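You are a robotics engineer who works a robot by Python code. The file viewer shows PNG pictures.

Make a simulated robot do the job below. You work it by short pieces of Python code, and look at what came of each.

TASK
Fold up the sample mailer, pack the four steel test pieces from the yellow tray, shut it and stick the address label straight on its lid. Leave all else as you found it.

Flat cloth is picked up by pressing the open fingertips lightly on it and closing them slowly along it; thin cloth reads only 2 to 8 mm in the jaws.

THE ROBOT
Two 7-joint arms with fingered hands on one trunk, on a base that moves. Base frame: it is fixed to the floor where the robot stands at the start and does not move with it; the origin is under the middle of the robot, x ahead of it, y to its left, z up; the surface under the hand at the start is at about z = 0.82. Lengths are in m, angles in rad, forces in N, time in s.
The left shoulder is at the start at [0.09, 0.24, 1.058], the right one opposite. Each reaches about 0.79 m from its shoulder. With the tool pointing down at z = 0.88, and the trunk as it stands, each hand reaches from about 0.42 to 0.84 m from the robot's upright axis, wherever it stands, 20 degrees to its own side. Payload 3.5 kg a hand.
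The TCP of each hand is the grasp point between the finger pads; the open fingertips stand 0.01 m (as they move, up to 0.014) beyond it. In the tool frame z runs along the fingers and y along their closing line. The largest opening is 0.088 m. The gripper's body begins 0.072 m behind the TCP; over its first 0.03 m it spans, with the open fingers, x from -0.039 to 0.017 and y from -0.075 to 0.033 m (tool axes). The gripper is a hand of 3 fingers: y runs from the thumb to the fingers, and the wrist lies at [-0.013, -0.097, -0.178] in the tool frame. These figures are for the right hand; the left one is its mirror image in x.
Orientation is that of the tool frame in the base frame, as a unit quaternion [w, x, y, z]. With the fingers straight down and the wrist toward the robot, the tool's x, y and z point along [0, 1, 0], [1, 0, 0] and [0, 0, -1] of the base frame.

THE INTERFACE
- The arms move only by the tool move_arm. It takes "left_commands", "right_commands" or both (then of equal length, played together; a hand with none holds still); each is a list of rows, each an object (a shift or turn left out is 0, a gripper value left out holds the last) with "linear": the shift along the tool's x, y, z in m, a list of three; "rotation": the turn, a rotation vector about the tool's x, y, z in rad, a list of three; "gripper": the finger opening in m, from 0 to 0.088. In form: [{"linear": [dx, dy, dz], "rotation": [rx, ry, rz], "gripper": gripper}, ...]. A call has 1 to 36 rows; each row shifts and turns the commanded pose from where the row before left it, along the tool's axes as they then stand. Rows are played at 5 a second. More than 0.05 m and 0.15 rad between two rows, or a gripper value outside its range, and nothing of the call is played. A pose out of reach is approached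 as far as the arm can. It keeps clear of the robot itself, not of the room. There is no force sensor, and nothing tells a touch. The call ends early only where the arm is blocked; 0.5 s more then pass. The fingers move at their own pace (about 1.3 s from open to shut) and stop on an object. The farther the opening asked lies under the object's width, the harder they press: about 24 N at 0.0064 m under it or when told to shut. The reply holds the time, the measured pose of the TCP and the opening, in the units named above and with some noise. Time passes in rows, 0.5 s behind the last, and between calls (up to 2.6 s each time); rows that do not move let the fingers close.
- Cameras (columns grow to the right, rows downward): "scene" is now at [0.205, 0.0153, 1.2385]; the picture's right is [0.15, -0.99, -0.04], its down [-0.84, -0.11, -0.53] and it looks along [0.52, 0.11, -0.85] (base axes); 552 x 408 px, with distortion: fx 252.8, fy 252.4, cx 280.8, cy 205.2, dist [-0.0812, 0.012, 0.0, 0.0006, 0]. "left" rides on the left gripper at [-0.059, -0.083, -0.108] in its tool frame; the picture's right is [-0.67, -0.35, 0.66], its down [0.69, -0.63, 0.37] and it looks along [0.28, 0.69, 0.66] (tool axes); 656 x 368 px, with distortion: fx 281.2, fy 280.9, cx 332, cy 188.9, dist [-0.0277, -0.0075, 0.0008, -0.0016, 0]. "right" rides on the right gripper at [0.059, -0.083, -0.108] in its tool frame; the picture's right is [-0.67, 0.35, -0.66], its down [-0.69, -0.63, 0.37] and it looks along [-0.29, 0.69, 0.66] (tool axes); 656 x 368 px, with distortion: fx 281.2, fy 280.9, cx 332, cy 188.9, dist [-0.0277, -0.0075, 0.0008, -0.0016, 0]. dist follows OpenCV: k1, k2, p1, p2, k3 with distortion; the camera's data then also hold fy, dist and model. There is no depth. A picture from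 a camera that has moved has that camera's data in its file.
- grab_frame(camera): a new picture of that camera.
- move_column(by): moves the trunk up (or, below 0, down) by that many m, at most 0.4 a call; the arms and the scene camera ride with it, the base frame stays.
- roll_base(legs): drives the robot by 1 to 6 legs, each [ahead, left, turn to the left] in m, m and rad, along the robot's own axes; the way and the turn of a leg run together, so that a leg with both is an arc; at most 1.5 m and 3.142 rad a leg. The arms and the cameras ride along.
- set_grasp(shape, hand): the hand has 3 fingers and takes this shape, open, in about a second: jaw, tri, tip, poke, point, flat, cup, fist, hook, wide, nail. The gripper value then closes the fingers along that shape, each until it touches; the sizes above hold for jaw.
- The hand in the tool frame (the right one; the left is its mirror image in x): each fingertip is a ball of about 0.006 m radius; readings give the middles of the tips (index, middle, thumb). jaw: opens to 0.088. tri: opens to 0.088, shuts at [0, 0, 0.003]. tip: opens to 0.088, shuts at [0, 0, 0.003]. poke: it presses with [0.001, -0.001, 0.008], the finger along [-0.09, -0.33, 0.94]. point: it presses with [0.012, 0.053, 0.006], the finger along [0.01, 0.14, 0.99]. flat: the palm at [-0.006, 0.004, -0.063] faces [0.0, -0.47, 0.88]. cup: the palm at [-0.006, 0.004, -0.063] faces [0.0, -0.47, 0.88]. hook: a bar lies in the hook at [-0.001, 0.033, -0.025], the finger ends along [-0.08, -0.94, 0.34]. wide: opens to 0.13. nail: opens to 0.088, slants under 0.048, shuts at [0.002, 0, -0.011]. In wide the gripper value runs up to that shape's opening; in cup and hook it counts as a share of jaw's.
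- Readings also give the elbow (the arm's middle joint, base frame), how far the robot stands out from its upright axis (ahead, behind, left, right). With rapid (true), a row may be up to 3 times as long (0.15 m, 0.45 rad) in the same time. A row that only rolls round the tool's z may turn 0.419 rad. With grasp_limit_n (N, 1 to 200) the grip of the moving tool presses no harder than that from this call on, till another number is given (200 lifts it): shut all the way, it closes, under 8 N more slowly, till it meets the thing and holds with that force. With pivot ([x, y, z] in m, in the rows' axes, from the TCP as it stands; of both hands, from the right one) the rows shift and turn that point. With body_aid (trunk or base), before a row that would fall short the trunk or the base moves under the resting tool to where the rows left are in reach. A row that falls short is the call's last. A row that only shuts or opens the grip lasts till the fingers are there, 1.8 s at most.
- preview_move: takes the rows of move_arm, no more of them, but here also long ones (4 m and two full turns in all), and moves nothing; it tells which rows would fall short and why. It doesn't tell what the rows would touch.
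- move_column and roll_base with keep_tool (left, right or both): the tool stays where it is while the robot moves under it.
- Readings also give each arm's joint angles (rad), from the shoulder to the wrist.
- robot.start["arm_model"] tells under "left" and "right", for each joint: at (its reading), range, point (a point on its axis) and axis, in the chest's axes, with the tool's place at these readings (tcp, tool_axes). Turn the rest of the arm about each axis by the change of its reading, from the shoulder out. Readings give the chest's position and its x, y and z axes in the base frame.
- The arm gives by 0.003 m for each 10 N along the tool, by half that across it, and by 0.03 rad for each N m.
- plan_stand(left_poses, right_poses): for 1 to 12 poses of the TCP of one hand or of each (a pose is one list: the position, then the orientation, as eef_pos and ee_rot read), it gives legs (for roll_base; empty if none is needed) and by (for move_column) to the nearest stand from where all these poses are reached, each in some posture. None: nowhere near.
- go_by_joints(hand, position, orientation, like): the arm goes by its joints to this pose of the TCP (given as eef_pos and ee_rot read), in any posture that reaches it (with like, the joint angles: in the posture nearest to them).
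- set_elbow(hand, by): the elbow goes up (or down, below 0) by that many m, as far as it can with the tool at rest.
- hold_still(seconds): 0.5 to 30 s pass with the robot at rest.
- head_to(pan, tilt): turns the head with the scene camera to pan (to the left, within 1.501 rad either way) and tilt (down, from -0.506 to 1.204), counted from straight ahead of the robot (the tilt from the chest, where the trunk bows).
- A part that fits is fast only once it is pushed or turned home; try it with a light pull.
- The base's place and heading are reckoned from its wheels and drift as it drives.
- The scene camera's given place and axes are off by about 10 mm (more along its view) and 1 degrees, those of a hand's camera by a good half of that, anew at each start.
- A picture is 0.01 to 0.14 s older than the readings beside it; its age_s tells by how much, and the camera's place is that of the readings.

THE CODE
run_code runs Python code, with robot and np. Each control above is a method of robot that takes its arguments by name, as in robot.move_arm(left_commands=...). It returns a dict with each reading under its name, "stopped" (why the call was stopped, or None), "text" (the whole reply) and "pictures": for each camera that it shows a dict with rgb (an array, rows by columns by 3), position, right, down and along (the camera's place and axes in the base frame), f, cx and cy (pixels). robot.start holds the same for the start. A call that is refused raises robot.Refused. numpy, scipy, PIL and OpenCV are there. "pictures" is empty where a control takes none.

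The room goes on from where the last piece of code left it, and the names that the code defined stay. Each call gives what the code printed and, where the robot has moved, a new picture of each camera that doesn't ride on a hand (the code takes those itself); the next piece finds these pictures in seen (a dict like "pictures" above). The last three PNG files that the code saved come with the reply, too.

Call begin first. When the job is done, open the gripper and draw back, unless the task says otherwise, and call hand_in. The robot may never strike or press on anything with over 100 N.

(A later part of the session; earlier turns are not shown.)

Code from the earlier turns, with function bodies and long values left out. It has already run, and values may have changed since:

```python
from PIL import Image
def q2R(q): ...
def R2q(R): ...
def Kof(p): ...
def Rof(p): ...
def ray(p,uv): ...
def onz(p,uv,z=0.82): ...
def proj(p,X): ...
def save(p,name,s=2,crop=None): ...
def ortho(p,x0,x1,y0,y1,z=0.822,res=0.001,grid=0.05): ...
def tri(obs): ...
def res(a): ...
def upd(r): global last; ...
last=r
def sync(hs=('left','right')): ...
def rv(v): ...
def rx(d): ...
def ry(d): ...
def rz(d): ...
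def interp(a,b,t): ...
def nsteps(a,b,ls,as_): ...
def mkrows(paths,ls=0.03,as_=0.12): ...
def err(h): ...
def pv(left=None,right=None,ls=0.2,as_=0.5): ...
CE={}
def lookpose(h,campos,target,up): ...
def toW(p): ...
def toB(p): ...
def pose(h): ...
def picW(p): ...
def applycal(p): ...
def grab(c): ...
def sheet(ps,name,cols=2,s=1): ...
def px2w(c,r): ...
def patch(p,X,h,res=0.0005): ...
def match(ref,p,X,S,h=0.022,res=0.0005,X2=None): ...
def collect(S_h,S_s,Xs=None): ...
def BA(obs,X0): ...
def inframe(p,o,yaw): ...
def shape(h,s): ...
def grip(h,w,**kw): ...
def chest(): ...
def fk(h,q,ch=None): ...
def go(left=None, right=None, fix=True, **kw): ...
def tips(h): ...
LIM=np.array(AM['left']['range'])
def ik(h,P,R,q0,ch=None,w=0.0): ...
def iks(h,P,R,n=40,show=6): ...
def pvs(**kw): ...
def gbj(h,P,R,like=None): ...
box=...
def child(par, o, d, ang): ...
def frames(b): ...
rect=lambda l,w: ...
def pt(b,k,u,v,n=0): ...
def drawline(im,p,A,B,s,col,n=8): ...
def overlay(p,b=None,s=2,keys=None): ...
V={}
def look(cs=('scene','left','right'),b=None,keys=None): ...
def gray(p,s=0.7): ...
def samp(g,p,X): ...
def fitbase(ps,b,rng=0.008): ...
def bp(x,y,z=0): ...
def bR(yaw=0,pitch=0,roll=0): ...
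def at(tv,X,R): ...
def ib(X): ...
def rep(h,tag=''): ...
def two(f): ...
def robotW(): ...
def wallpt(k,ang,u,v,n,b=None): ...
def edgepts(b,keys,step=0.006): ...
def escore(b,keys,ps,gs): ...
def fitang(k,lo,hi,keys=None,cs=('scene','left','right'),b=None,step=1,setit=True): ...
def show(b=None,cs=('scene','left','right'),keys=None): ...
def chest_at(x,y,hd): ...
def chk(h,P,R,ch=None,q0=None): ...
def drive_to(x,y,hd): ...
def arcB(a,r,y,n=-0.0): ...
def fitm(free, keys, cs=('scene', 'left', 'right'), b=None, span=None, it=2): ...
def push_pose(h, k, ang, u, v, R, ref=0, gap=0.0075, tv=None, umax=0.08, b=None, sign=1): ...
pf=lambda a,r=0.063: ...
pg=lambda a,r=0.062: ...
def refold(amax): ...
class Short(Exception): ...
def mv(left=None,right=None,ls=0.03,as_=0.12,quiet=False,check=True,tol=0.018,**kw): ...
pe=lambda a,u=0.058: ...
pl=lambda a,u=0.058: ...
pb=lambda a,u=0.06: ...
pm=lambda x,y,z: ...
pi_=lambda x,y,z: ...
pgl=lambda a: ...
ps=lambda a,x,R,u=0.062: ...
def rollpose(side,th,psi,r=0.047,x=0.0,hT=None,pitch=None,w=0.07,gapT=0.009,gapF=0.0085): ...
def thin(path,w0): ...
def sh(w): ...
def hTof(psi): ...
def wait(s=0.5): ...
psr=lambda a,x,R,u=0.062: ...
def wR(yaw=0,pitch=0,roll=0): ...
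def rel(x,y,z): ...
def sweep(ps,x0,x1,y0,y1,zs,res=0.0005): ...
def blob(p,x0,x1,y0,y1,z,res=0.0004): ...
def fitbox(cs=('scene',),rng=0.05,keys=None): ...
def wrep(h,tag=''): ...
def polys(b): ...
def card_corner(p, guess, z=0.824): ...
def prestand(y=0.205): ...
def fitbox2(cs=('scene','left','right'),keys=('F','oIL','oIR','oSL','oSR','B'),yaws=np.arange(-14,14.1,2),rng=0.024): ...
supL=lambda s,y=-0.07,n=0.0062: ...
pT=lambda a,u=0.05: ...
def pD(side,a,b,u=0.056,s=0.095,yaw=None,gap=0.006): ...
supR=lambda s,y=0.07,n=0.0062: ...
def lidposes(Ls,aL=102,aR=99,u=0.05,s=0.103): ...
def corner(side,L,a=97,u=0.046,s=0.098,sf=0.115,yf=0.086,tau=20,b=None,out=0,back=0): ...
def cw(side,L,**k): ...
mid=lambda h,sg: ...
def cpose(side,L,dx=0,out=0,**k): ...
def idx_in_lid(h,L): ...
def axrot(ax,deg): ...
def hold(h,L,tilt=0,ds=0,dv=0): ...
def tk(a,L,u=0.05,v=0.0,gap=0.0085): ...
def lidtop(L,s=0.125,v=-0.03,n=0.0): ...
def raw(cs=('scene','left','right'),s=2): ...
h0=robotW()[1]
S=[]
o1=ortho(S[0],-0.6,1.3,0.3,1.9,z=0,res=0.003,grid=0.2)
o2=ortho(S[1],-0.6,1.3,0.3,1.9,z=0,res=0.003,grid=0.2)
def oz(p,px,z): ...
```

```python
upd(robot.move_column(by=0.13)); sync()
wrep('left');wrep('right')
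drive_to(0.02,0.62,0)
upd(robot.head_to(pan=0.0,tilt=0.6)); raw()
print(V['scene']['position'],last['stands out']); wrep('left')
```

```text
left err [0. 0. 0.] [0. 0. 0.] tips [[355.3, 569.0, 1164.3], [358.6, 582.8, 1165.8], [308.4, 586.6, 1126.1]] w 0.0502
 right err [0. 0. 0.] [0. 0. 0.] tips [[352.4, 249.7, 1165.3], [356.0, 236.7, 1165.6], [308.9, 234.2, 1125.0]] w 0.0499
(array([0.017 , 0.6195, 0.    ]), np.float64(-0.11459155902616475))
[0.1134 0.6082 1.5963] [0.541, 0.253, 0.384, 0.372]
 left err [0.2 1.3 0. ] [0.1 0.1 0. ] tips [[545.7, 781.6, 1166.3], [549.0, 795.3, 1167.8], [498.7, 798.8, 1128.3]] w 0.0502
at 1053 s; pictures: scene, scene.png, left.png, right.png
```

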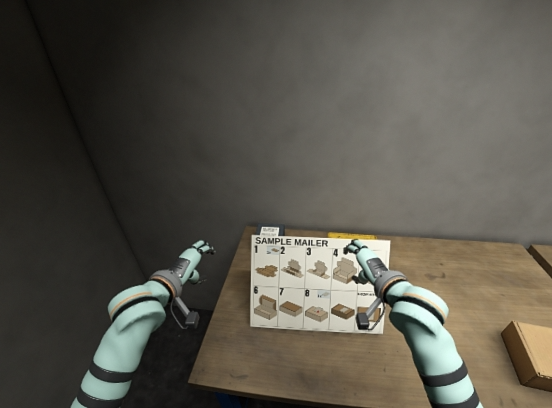

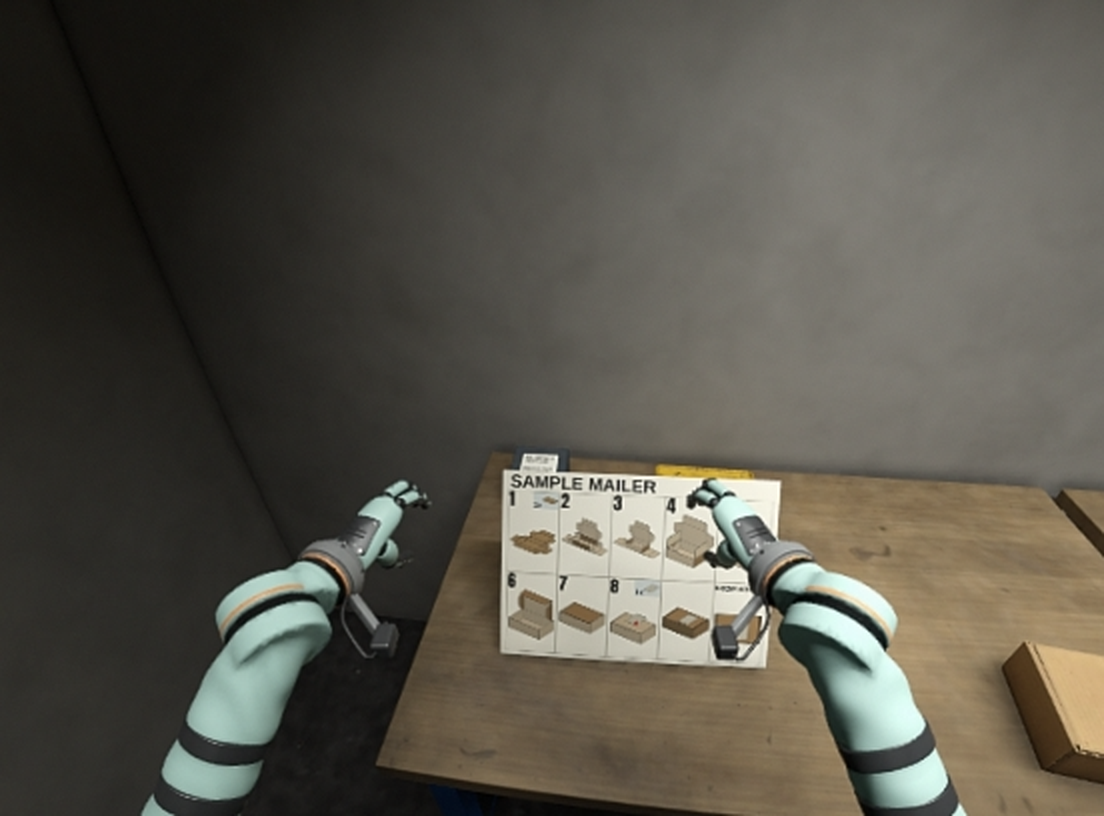

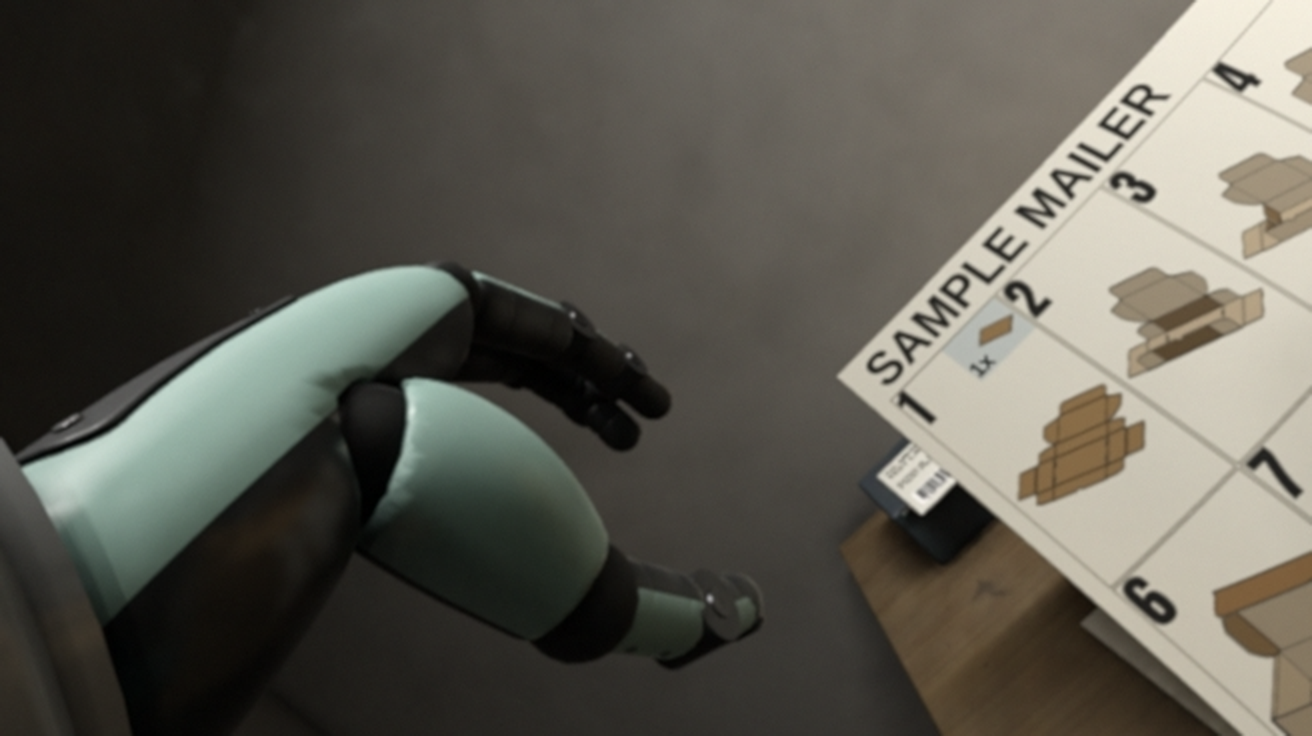

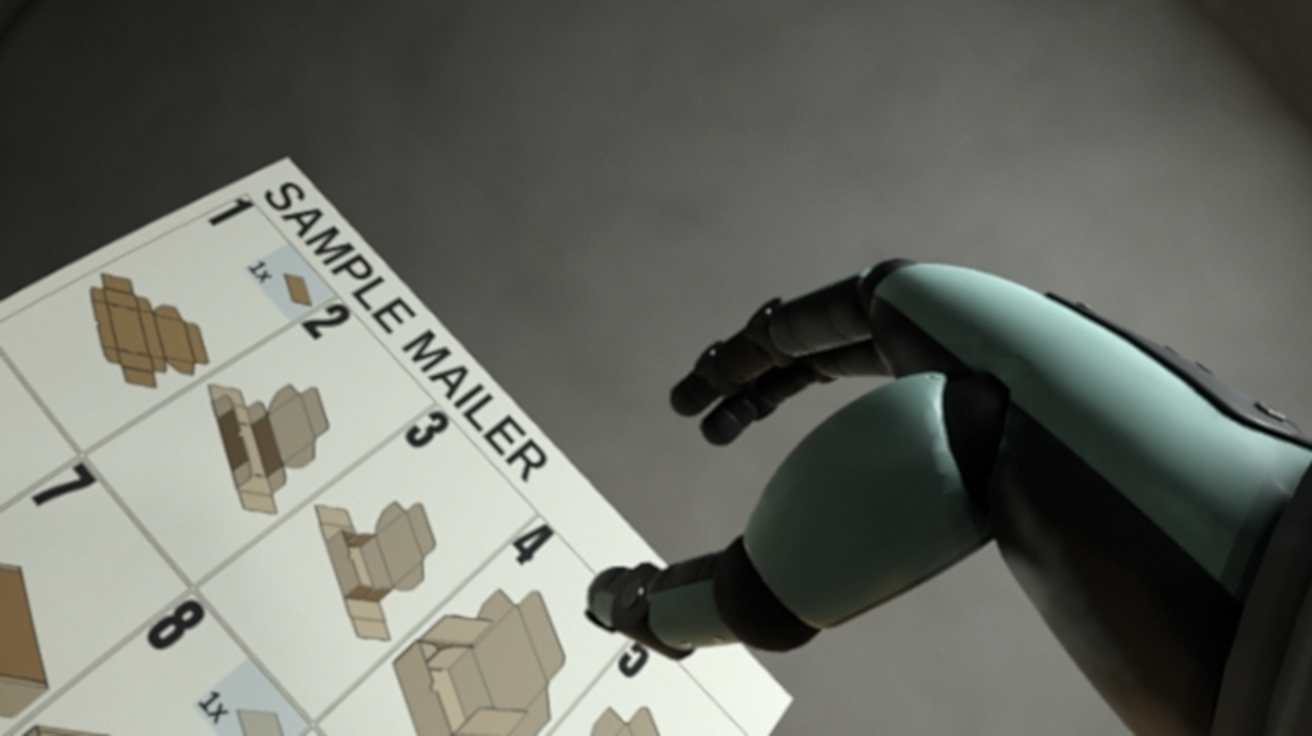

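```python
A0=V['left']; AS=V['scene']
tl=(np.array([0.76,0.88,1.15]),wR(-15,30))
print(pvs(left=[tl]), chk('left',*tl))
mv(left=tl,right=(np.array([0.46,0.33,1.06]),wR(5,35)),quiet=True)
raw(); A1=V['left']; print(np.round(A1['position'],3),np.round(toW(last['left_elbow']),2))
```

```text
every row is in reach e0.000 m0.67 q4 0.71 elbow [0.31 0.94 1.25]
[0.626 0.855 1.202] [0.31 0.94 1.25]
at 1056 s; pictures: scene, scene.png, left.png, right.png
```

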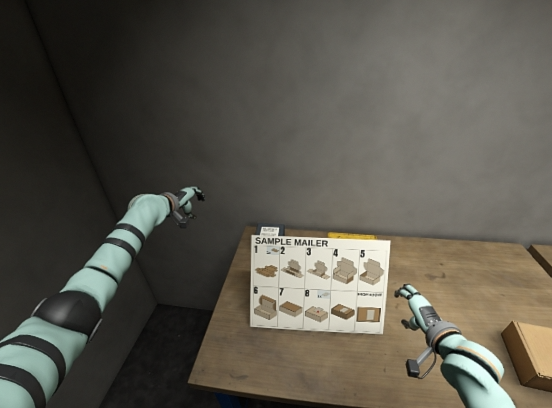

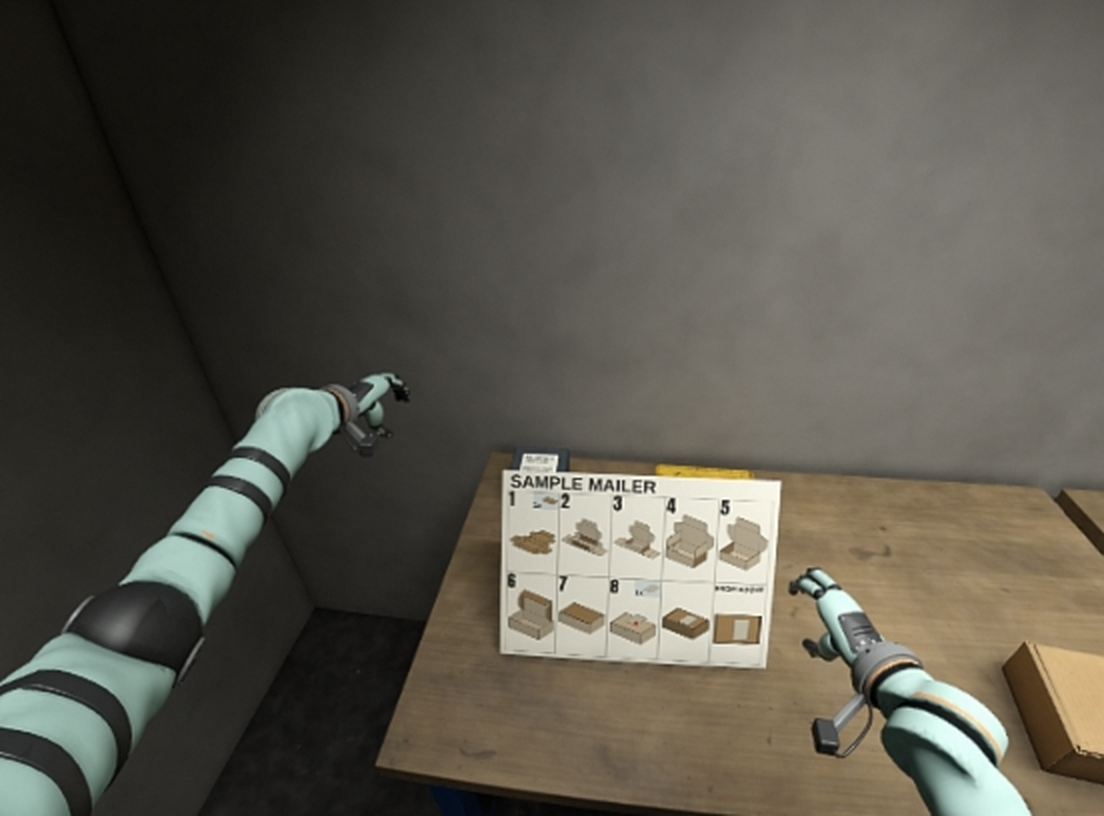

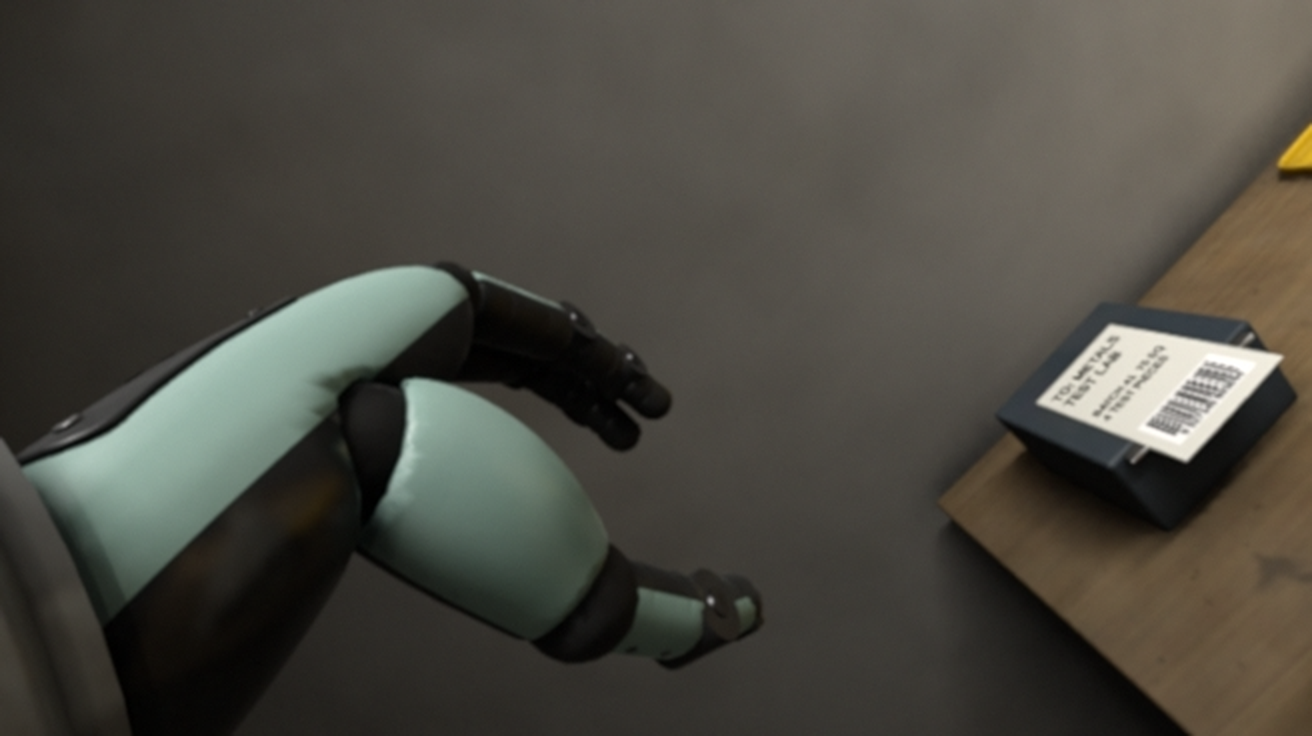

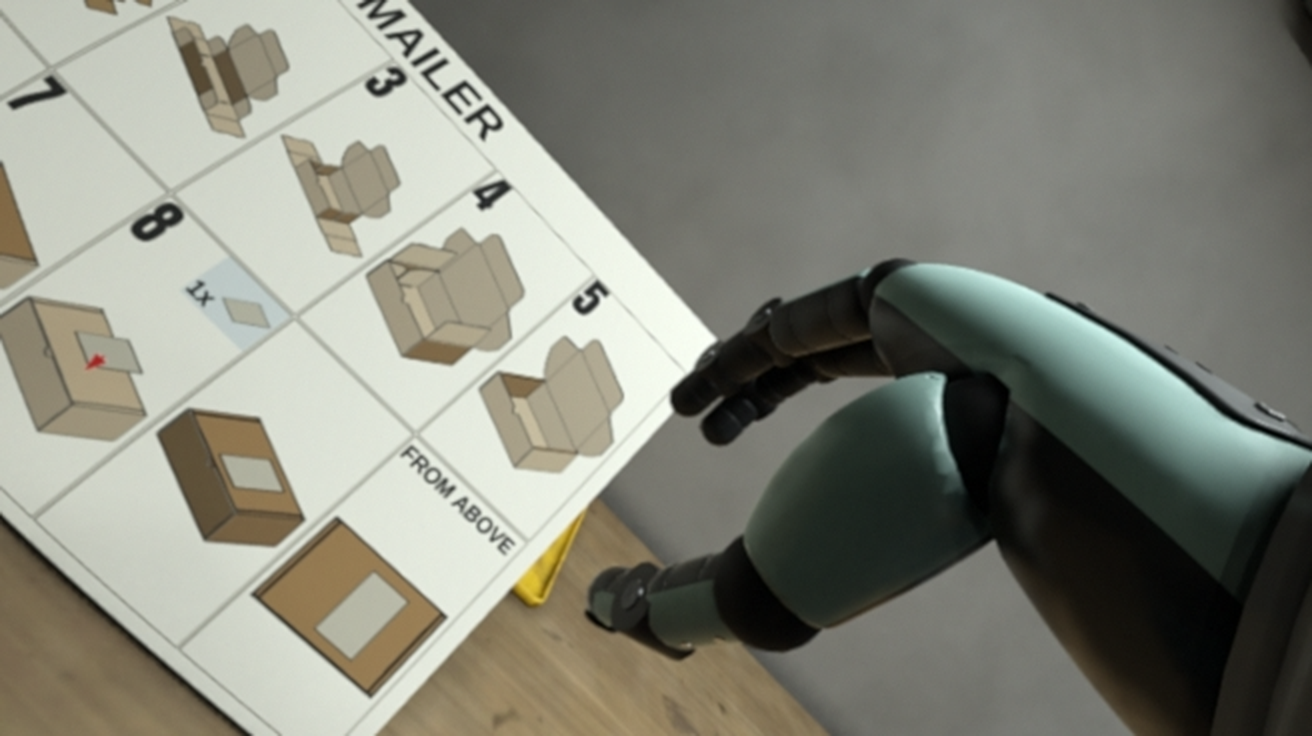

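```python
A=[A1]
for P,R in ((np.array([0.78,0.84,1.20]),wR(-25,10)),(np.array([0.76,0.87,1.08]),wR(-30,25))):
    try:
        mv(left=(P,R),quiet=True); A.append(grab('left')); save(A[-1],'a%d.png'%len(A),2); print(np.round(A[-1]['position'],3))
    except Short as e: print(e)
for n,o in (('BL',[(A1,(1037,401)),(A0,(876,477)),(AS,(522,454))]),('FL',[(A1,(1188,462)),(A0,(921,516))]),('BR',[(A1,(1110,323)),(AS,(559,455))])):
    print(n,tri([(p,np.array(u)/2) for p,u in o]))
```

```text
PREVIEW (4 rows): left hand would fall short: row 3, 4 (row 3: the arm is stretched; short by 0.015 m and 0.087 rad; no clear posture reaches the last pose from here; it does with the base 0.1 m ahead and 0.0 to the left; with body_aid the robot looks for a place from which the rows are in reach)
PREVIEW (3 rows): left hand would fall short: row 2, 3 (row 2: the arm is stretched; short by 0.007 m and 0.035 rad; the last pose is in reach with the trunk moved by -0.2 m; with body_aid the robot looks for a place from which the rows are in reach)
BL (array([0.9691, 0.7083, 0.8994]), [0.0018, 0.0007, 0.0011])
FL (array([0.8599, 0.7165, 0.8961]), [0.0003, 0.0003])
BR (array([0.9722, 0.6283, 0.8936]), [0.0007, 0.0007])
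at 1056 s; pictures: scene
```

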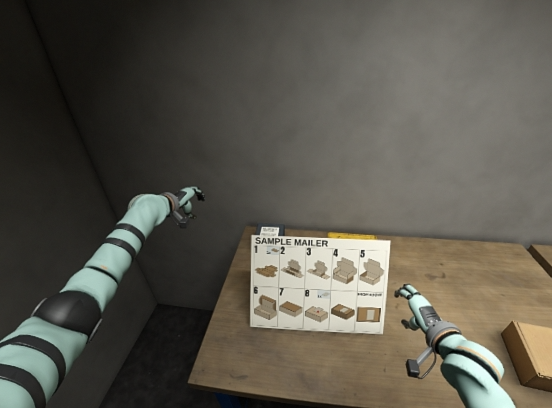

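```python
for z in (0.892,0.897,0.902):
    c=np.array([oz(A1,u,z) for u in ((1037,401),(1110,323),(1283,356),(1188,462))]); print(z,c[:,:2].tolist(),np.round(np.linalg.norm(np.roll(c,-1,0)-c,axis=1),4))
print('block top',[oz(A1,u,0.896).tolist() for u in ((998,413),(1104,302),(1247,321),(1112,468))])
print('block bottom',[oz(A1,u,0.822).tolist() for u in ((1168,531),(1298,398),(1030,453))])
print('bench corner',oz(A1,(939,504),0.822),oz(A1,(1180,730),0.822),oz(A1,(1270,170),0.822))
o=ortho(A1,0.80,1.04,0.56,0.80,z=0.897,res=0.0004,grid=0.02); Image.fromarray(o).save('o.png')
save(A1,'a.png',5,crop=(480,135,656,280))
```

```text
0.892 [[0.98, 0.704], [0.975, 0.627], [0.859, 0.637], [0.863, 0.714]] [0.0772 0.1164 0.0771 0.1174]
0.897 [[0.974, 0.706], [0.969, 0.63], [0.855, 0.64], [0.859, 0.717]] [0.0762 0.1144 0.0771 0.1155]
0.902 [[0.969, 0.708], [0.964, 0.634], [0.852, 0.644], [0.856, 0.719]] [0.0742 0.1124 0.0751 0.1135]
block top [[0.998, 0.724, 0.896], [0.989, 0.611, 0.896], [0.887, 0.618, 0.896], [0.893, 0.735, 0.896]]
block bottom [[0.897, 0.733, 0.822], [0.887, 0.618, 0.822], [1.026, 0.718, 0.822]]
bench corner [1.068 0.797 0.822] [0.824 0.829 0.822] [1.021 0.396 0.822]
at 1056 s; pictures: o.png, a.png
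```

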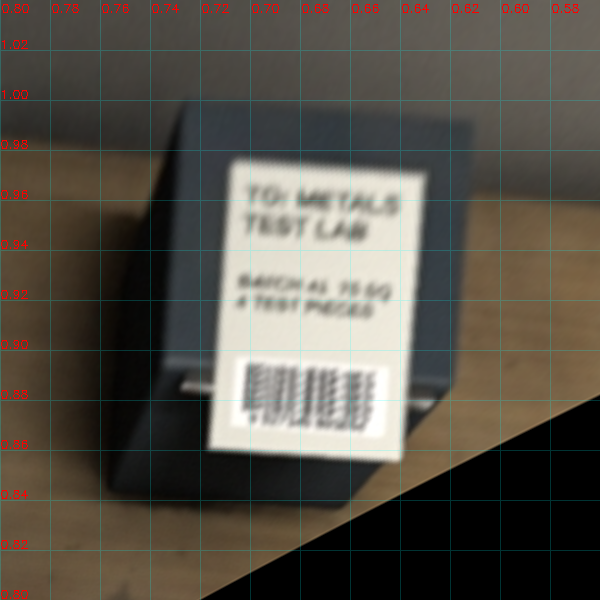

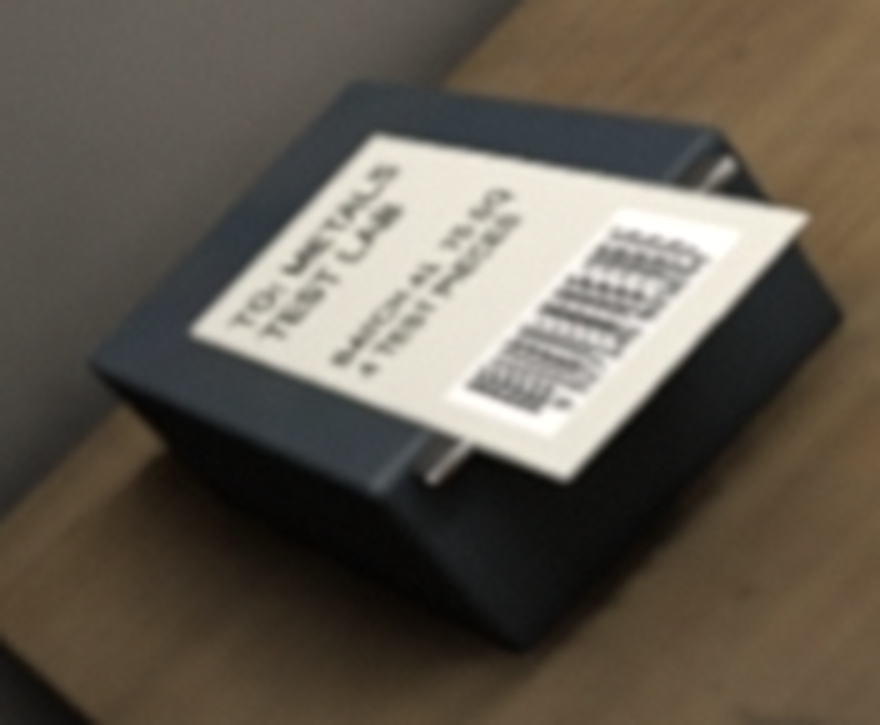

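```python
lab=dict(x=0.857,y=0.6785,yaw=-5.3,z=0.897)   # middle of the front edge
def lp(d,v,z=0): return np.array([lab['x'],lab['y'],lab['z']+z])+rz(lab['yaw'])@np.array([d,v,0])
def upR(yaw,pitch=0):  # palm up: y down, z horizontal at yaw; pitch>0 points z down
    z=np.array([1.,0,0]); y=np.array([0,0,-1.]); R=np.stack([np.cross(y,z),y,z],1)
    return rz(yaw)@ry(pitch)@R
PSI=38
G=(lp(0.012,0.010),upR(lab['yaw']-PSI))
print('wrist',G[0]+G[1]@[0.013,-0.097,-0.178],'cam',G[0]+G[1]@[-0.059,-0.083,-0.108])
print(last['chest position'],last['chest axes'])
```

```text
wrist [0.7314 0.8    0.994 ] cam [0.8317 0.8044 0.98  ]
[-0.1573, 0.2074, 1.3663] [[0.9707, 0.2405, -0.003], [-0.2405, 0.9707, 0.0002], [0.0029, 0.0005, 1.0]]
at 1056 s; pictures: none, as the robot has not moved
```

```python
def iks2(h,P,R,ch,n=60,show=6):
    rng=np.random.default_rng(0); out=[]
    for k in range(n):
        q,e,pts=ik(h,np.array(P),R,rng.uniform(LIM[:,0],LIM[:,1]),ch)
        if e<1e-3: out.append((np.minimum(q-LIM[:,0],LIM[:,1]-q).min(),q,pts[3]))
    out.sort(key=lambda o:-o[0])
    for m,q,el in out[:show]: print('  m %.2f'%m,np.round(q,2),'elbow',np.round(el,2))
    return out
ch=chest_at(0.06,0.74,-25); ch=(ch[0]-[0,0,0.22],ch[1]); print(ch[0])
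o=iks2('left',*G,ch,show=14)
print(last['left_joint angles'])
ch2=chest_at(-0.13,-0.04,-15); ch2=(ch2[0]-[0,0,0.25],ch2[1])
Rpl=rz(box['yaw'])@ry(20)@upR(-PSI)
o2=iks2('left',bp(-0.04,0.01,0.11),Rpl,ch2,show=8)
```

```text
[0.0387 0.749  1.1463]
  m 0.41 [ 1.2   0.59 -1.36  0.44  2.33 -0.48  2.57] elbow [0.48 0.9  1.08]
  m 0.41 [ 1.22  0.6  -1.48  0.44 -0.91  0.45 -0.85] elbow [0.48 0.9  1.08]
  m 0.40 [ 1.21  0.17  1.41  0.44  0.03 -0.92  2.27] elbow [0.45 0.84 1.06]
  m 0.40 [ 1.3   0.59 -1.88  0.44 -0.32  0.4  -1.05] elbow [0.48 0.89 1.1 ]
  m 0.40 [ 1.19  0.59 -1.33  0.44  2.29 -0.48  2.59] elbow [0.48 0.9  1.08]
  m 0.40 [ 1.16  0.58 -1.18  0.44 -1.28  0.52 -0.77] elbow [0.48 0.9  1.07]
  m 0.40 [ 1.18  0.59 -1.27  0.44 -1.18  0.5  -0.79] elbow [0.48 0.9  1.08]
  m 0.40 [ 1.17  0.18  1.2   0.44  0.19 -0.93  2.34] elbow [0.45 0.84 1.05]
  m 0.40 [ 1.36  0.56 -2.16  0.44  0.13  0.4  -1.23] elbow [0.48 0.89 1.1 ]
  m 0.40 [ 1.12  0.56 -0.96  0.43 -1.53  0.57 -0.76] elbow [0.47 0.9  1.07]
  m 0.40 [ 1.08  0.25  0.68  0.43  0.58 -0.91  2.5 ] elbow [0.45 0.86 1.04]
  m 0.40 [ 1.09  0.53 -0.76  0.43 -1.75  0.62 -0.76] elbow [0.47 0.9  1.06]
  m 0.40 [ 1.1   0.23  0.82  0.43  0.48 -0.92  2.46] elbow [0.45 0.85 1.04]
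  m 0.39 [ 1.06  0.29  0.45  0.43  0.75 -0.88  2.55] elbow [0.46 0.87 1.04]
[0.967, 0.48, -0.258, 0.764, 1.114, -0.625, -0.202]
  m 0.65 [ 1.68  0.84 -1.77  1.86 -2.07  0.61  0.91] elbow [0.25 0.22 1.2 ]
  m 0.65 [ 1.68  0.83 -1.78  1.86 -2.07  0.6   0.92] elbow [0.25 0.22 1.2 ]
  m 0.65 [ 1.61  0.85 -1.69  1.86 -2.1   0.68  0.85] elbow [0.26 0.23 1.18]
  m 0.59 [ 1.27  0.81 -1.25  1.86 -2.28  1.04  0.56] elbow [0.25 0.25 1.1 ]
  m 0.55 [ 1.21  0.79 -1.18  1.86 -2.32  1.11  0.51] elbow [0.25 0.25 1.08]
  m 0.51 [ 0.65  0.11 -0.29  1.83  1.29 -2.07 -2.25] elbow [0.15 0.13 0.89]
  m 0.31 [ 2.04  0.67 -2.25  1.85  0.99 -0.18 -1.46] elbow [0.23 0.15 1.28]
  m 0.25 [ 0.91  0.59 -0.77  1.84 -2.62  1.51  0.15] elbow [0.22 0.23 0.99]
at 1056 s; pictures: none, as the robot has not moved
```

```python
h0=robotW()[1]
mv(left=(rel(0.50,0.28,1.22),wR(h0-15,40)),right=[(rel(0.40,-0.28,1.12),wR(h0+40,10)),(rel(0.40,-0.25,1.15),wR(h0+85,-25))],quiet=True)
p=grab('right'); save(p,'r.png',2); print(p['position'],p['along'],robotW())
o=[ortho(p,-0.4,0.6,0.1,1.15,z=z,res=0.002,grid=0.1) for z in (0.05,0.25)]
Image.fromarray(np.hstack(o)).save('o.png')
```

```text
[0.3014 0.322  1.2116] [ 0.7963  0.2802 -0.5361] (array([0.017 , 0.6195, 0.    ]), np.float64(-0.11459155902616475))
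at 1058 s; pictures: scene, r.png, o.png
```

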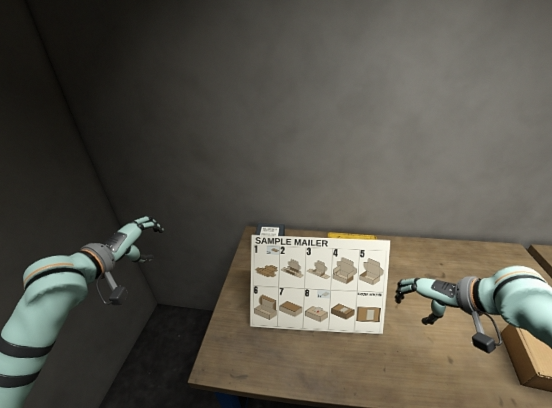

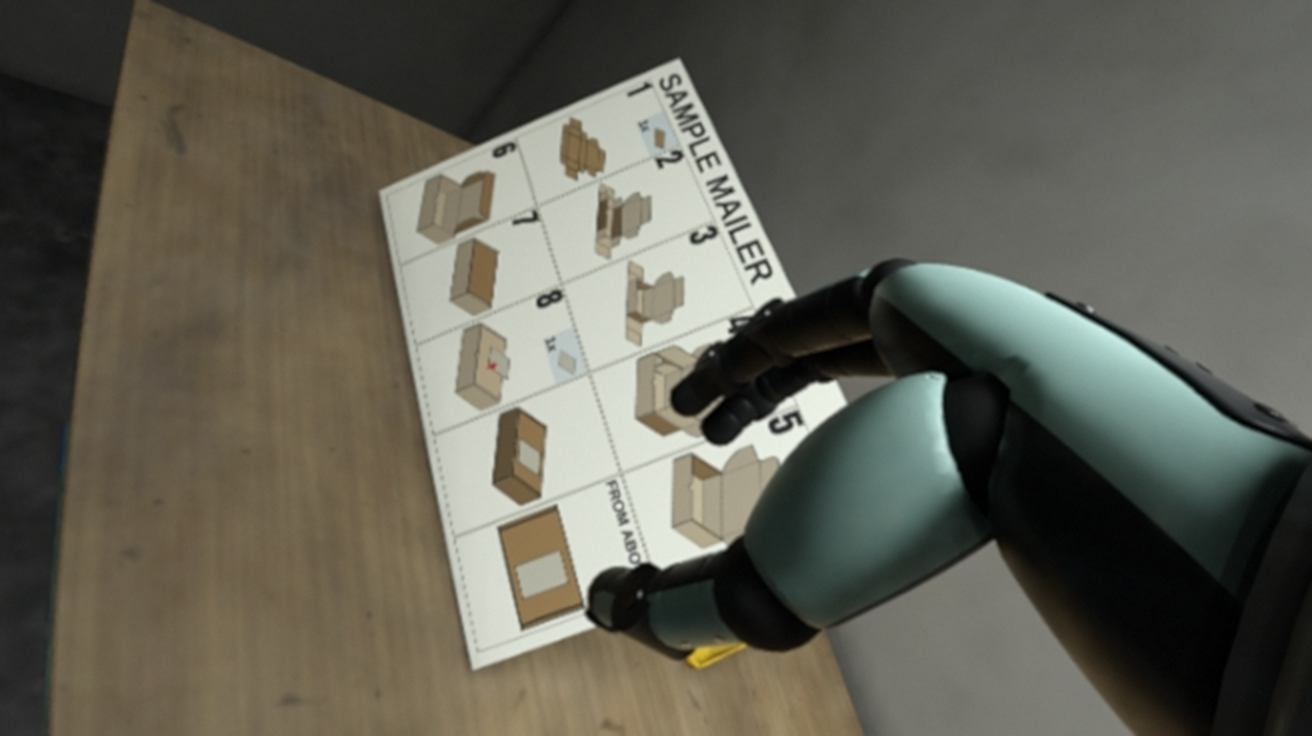

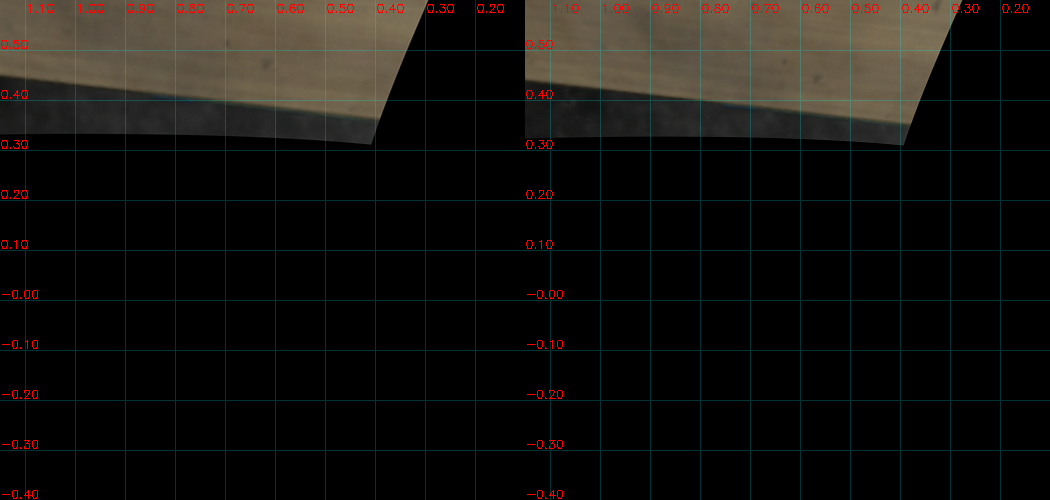

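```python
best=[]
q0=last['right_joint angles']
for yaw in (20,40,60,80):
  for pitch in (-60,-45,-30,-15):
    for roll in (-60,-40,-20,0,20,40,60):
        R=wR(h0+yaw,pitch,roll); P=rel(0.33,-0.25,1.05); cam=P+R@CE['right'][0]; al=R@CE['right'][1][:,2]
        d=rel(0.12,0.05,0.2)-cam; d/=np.linalg.norm(d); ang=np.degrees(np.arccos(al@d))
        if ang<35:
            q,e,pts=ik('right',P,R,q0); m=np.minimum(q-LIM[:,0],LIM[:,1]-q).min()
            if e<1e-3: best.append((round(ang),yaw,pitch,roll,round(m,2)))
print(sorted(best)[:12])
```

```text
[(3, 20, -60, 60, np.float64(0.4)), (3, 80, -30, 40, np.float64(0.44)), (4, 40, -45, 60, np.float64(0.36)), (5, 60, -45, 60, np.float64(0.25)), (8, 40, -60, 60, np.float64(0.29)), (9, 40, -45, 40, np.float64(0.56)), (9, 60, -30, 40, np.float64(0.52)), (9, 80, -30, 60, np.float64(0.12)), (10, 20, -60, 40, np.float64(0.48)), (10, 60, -45, 40, np.float64(0.49)), (10, 60, -30, 60, np.float64(0.23)), (11, 20, -45, 40, np.float64(0.67))]
at 1058 s; pictures: none, as the robot has not moved
```

```python
mv(right=(rel(0.35,-0.25,1.10),wR(h0+70,-28,35)),quiet=True)
p=grab('right'); save(p,'r.png',2); print(p['position'],p['along'],robotW())
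o=[ortho(p,-0.4,0.6,0.1,1.15,z=z,res=0.002,grid=0.1) for z in (0.05,0.25)]
Image.fromarray(np.hstack(o)).save('o.png')
```

```text
[0.3742 0.3521 1.2489] [-0.0379  0.3038 -0.952 ] (array([0.017 , 0.6195, 0.    ]), np.float64(-0.11459155902616475))
at 1060 s; pictures: scene, r.png, o.png
```

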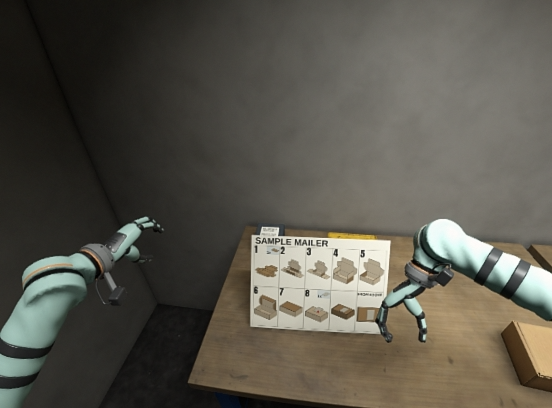

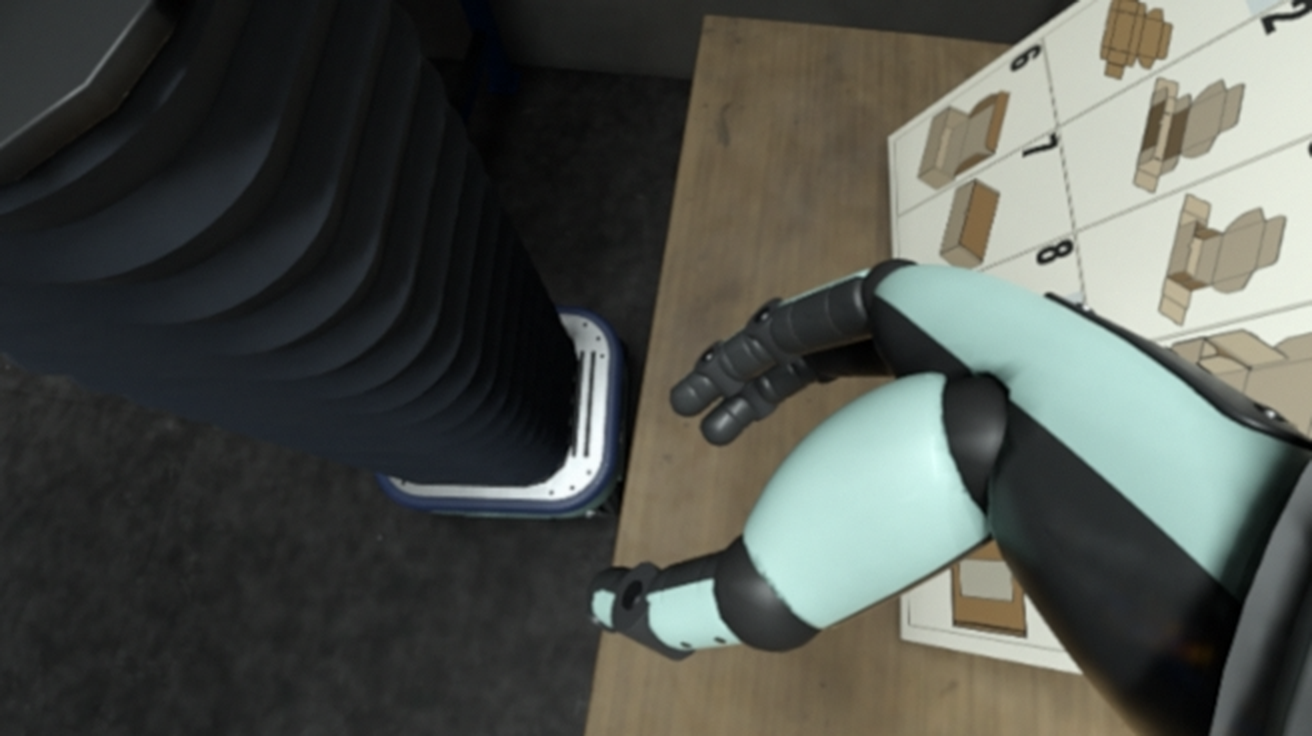

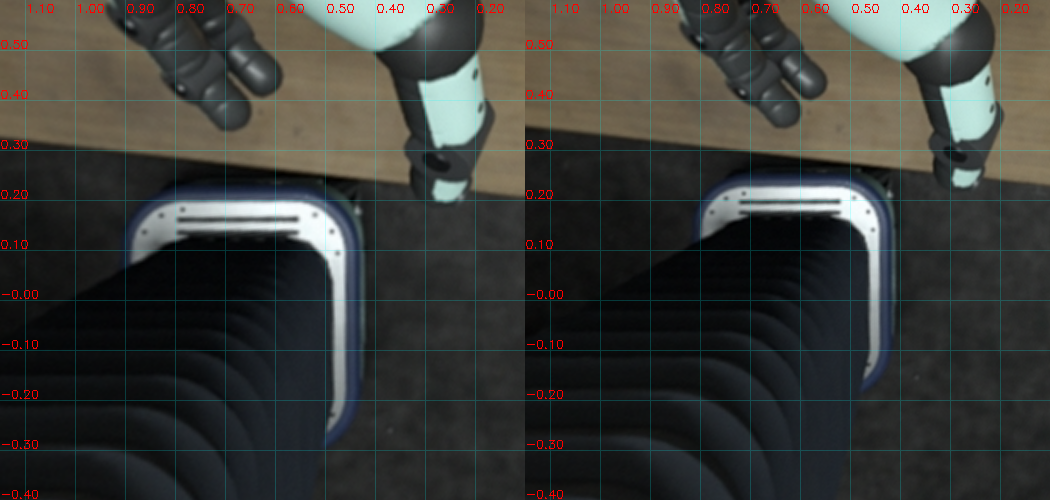

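```python
mv(right=(rel(0.44,-0.22,1.22),wR(h0+25,25)),left=(rel(0.46,0.30,1.27),wR(h0-15,40)),quiet=True)
print(last['stands out'])
upd(robot.roll_base(legs=[[0,0,float(np.radians(-45))]])); sync(); print(robotW(),last['stopped'])
drive_to(0.055,0.735,-45); print(last['stopped'])
upd(robot.head_to(pan=0.7,tilt=0.75)); raw(('scene',))
print(last['stands out'],chest()[0]); wrep('left'); wrep('right')
ch=chest(); ch=(ch[0]-[0,0,0.20],ch[1])
o=iks2('left',*G,ch,n=120,show=30)
```

```text
[0.498, 0.253, 0.541, 0.576]
(array([0.0243, 0.62  , 0.    ]), np.float64(-44.576116461178046)) None
(array([0.0483, 0.7397, 0.    ]), np.float64(-44.11775022507339))
None
[0.498, 0.256, 0.541, 0.576] [0.0313 0.7557 1.3654]
 left err [-2.3 -3.8 -0.2] [0.1 0.  0. ] tips [[598.2, 605.4, 1286.3], [610.2, 612.9, 1287.7], [576.6, 650.7, 1248.4]] w 0.0502
 right err [-2.  -3.9 -1.8] [ 0.1 -0.   0.1] tips [[239.1, 266.8, 1230.9], [235.0, 254.0, 1231.1], [185.8, 281.1, 1204.4]] w 0.0499
  m 1.02 [ 0.99  1.23 -1.52  1.06 -1.18  0.11 -0.21] elbow [0.53 0.95 1.14]
  m 1.02 [ 0.99  1.23 -1.53  1.06 -1.17  0.11 -0.22] elbow [0.53 0.95 1.14]
  m 1.02 [ 0.93  1.23 -1.41  1.06 -1.37  0.16 -0.11] elbow [0.53 0.95 1.13]
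  m 1.02 [ 0.9   1.22 -1.34  1.06 -1.45  0.19 -0.08] elbow [0.53 0.95 1.12]
  m 0.99 [ 1.02  1.23 -1.57  1.06 -1.07  0.1  -0.29] elbow [0.53 0.94 1.14]
  m 0.96 [ 0.62  1.1  -0.71  1.04 -1.9   0.48 -0.18] elbow [0.51 0.96 1.07]
  m 0.95 [ 1.04  1.23 -1.62  1.06 -0.92  0.08 -0.4 ] elbow [0.53 0.94 1.14]
  m 0.92 [ 1.05  1.23 -1.64  1.06 -0.82  0.07 -0.49] elbow [0.53 0.94 1.14]
  m 0.89 [ 0.58  1.06 -0.6   1.04 -1.97  0.53 -0.22] elbow [0.5  0.96 1.06]
  m 0.82 [ 1.11  1.23 -1.75  1.06 -0.12  0.05 -1.12] elbow [0.53 0.93 1.15]
  m 0.77 [ 0.53  0.99 -0.42  1.04 -2.09  0.62 -0.3 ] elbow [0.5  0.96 1.04]
  m 0.76 [ 1.14  1.22 -1.81  1.06  0.37  0.06 -1.57] elbow [0.53 0.93 1.16]
  m 0.76 [ 0.53  0.98 -0.4   1.04 -2.11  0.64 -0.31] elbow [0.5  0.96 1.04]
  m 0.73 [ 1.15  1.22 -1.83  1.06  0.53  0.06 -1.73] elbow [0.53 0.93 1.16]
  m 0.73 [ 0.52  0.96 -0.36  1.04 -2.14  0.66 -0.33] elbow [0.49 0.96 1.03]
  m 0.72 [ 1.16  1.22 -1.85  1.06  0.62  0.07 -1.81] elbow [0.53 0.93 1.16]
  m 0.71 [ 1.16  1.22 -1.85  1.06  0.66  0.07 -1.84] elbow [0.53 0.93 1.16]
  m 0.71 [ 1.16  1.22 -1.86  1.06  0.67  0.07 -1.86] elbow [0.53 0.93 1.16]
  m 0.68 [ 0.51  0.93 -0.3   1.04 -2.18  0.69 -0.36] elbow [0.49 0.95 1.03]
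  m 0.65 [ 1.19  1.21 -1.92  1.06  0.95  0.09 -2.1 ] elbow [0.53 0.92 1.16]
  m 0.62 [ 0.91  0.22  1.36  1.06  0.43 -1.33  2.38] elbow [0.45 0.76 1.  ]
  m 0.62 [ 1.11  0.21  1.75  1.06  0.17 -1.31  2.12] elbow [0.46 0.73 1.04]
  m 0.61 [ 0.93  0.21  1.4   1.06  0.41 -1.33  2.36] elbow [0.45 0.76 1.01]
  m 0.61 [ 0.96  0.21  1.47  1.06  0.36 -1.33  2.31] elbow [0.45 0.75 1.01]
  m 0.61 [ 1.06  0.21  1.65  1.06  0.24 -1.33  2.19] elbow [0.45 0.74 1.03]
  m 0.61 [ 1.06  0.21  1.65  1.06  0.24 -1.33  2.19] elbow [0.45 0.74 1.03]
  m 0.61 [ 1.03  0.2   1.6   1.06  0.28 -1.33  2.23] elbow [0.45 0.74 1.03]
  m 0.61 [ 1.01  0.2   1.55  1.06  0.31 -1.33  2.26] elbow [0.45 0.74 1.02]
  m 0.60 [ 0.89  0.22  1.32  1.06  0.46 -1.33  2.4 ] elbow [0.45 0.76 1.  ]
  m 0.51 [ 1.26  1.19 -2.06  1.05 -1.83 -0.14  0.87] elbow [0.54 0.91 1.17]
at 1069 s; pictures: scene, scene.png
```

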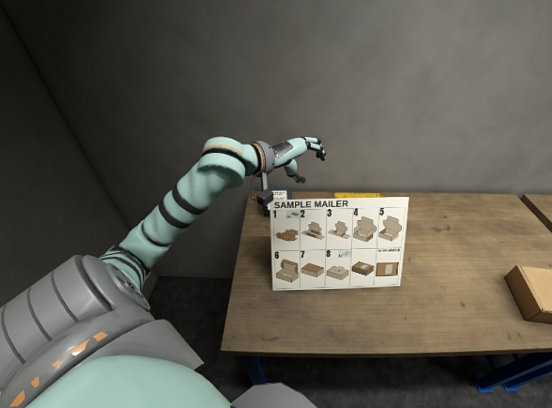

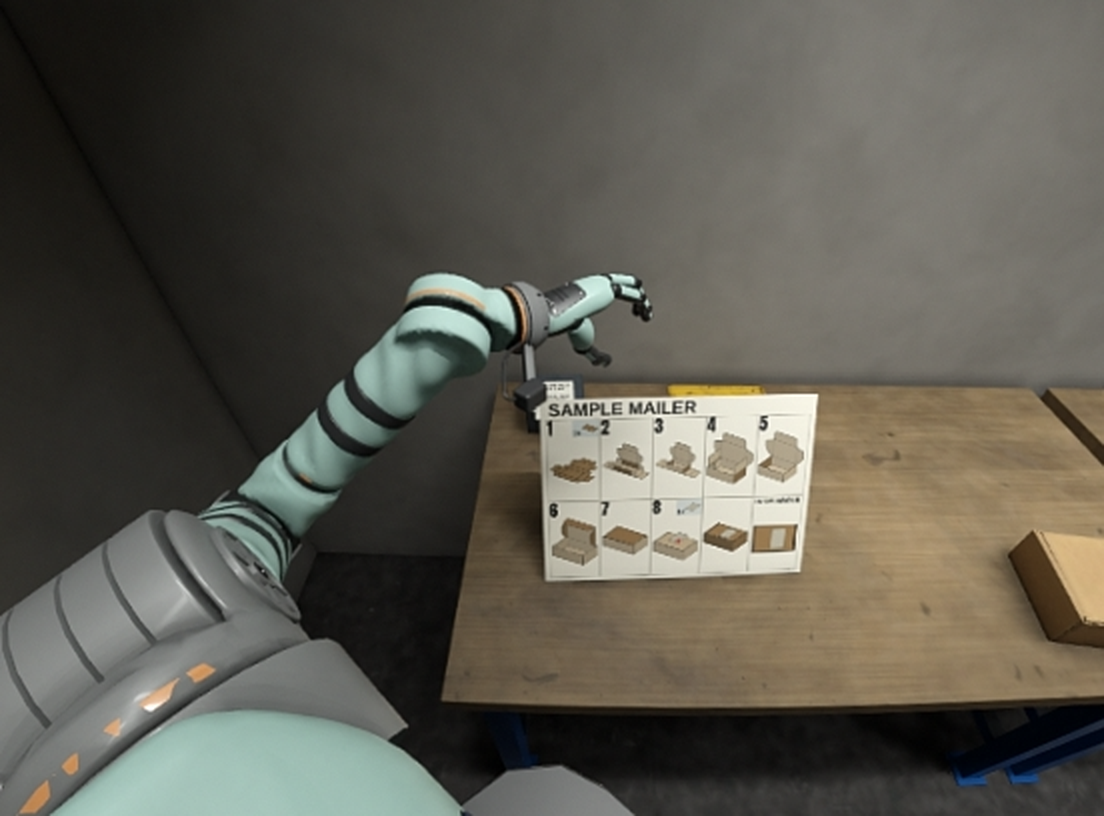

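```python
mv(left=(np.array([0.70,0.72,1.36]),wR(-35,50),0.03),quiet=True)
Pup=np.array([0.74,0.76,1.30]); Rup=upR(-30,5)
q,e,pts=ik('left',Pup,Rup,[0.62,1.1,-0.71,1.6,-1.9,0.6,0]); print(np.round(q,2),e,np.round(pts[3],2))
gbj('left',Pup,Rup,like=q)
raw(('scene','left'))
```

```text
[ 0.39  1.88 -0.46  2.   -2.24  0.91  0.75] 1.5245652035810145e-05 [0.45 1.08 1.46]
left [0.7408 0.7596 1.3003] [0.379, 1.911, -0.45, 2.012, -2.218, 0.892, 0.761] elbow [0.4497 1.0828 1.4644]
at 1074 s; pictures: scene, scene.png, left.png
```

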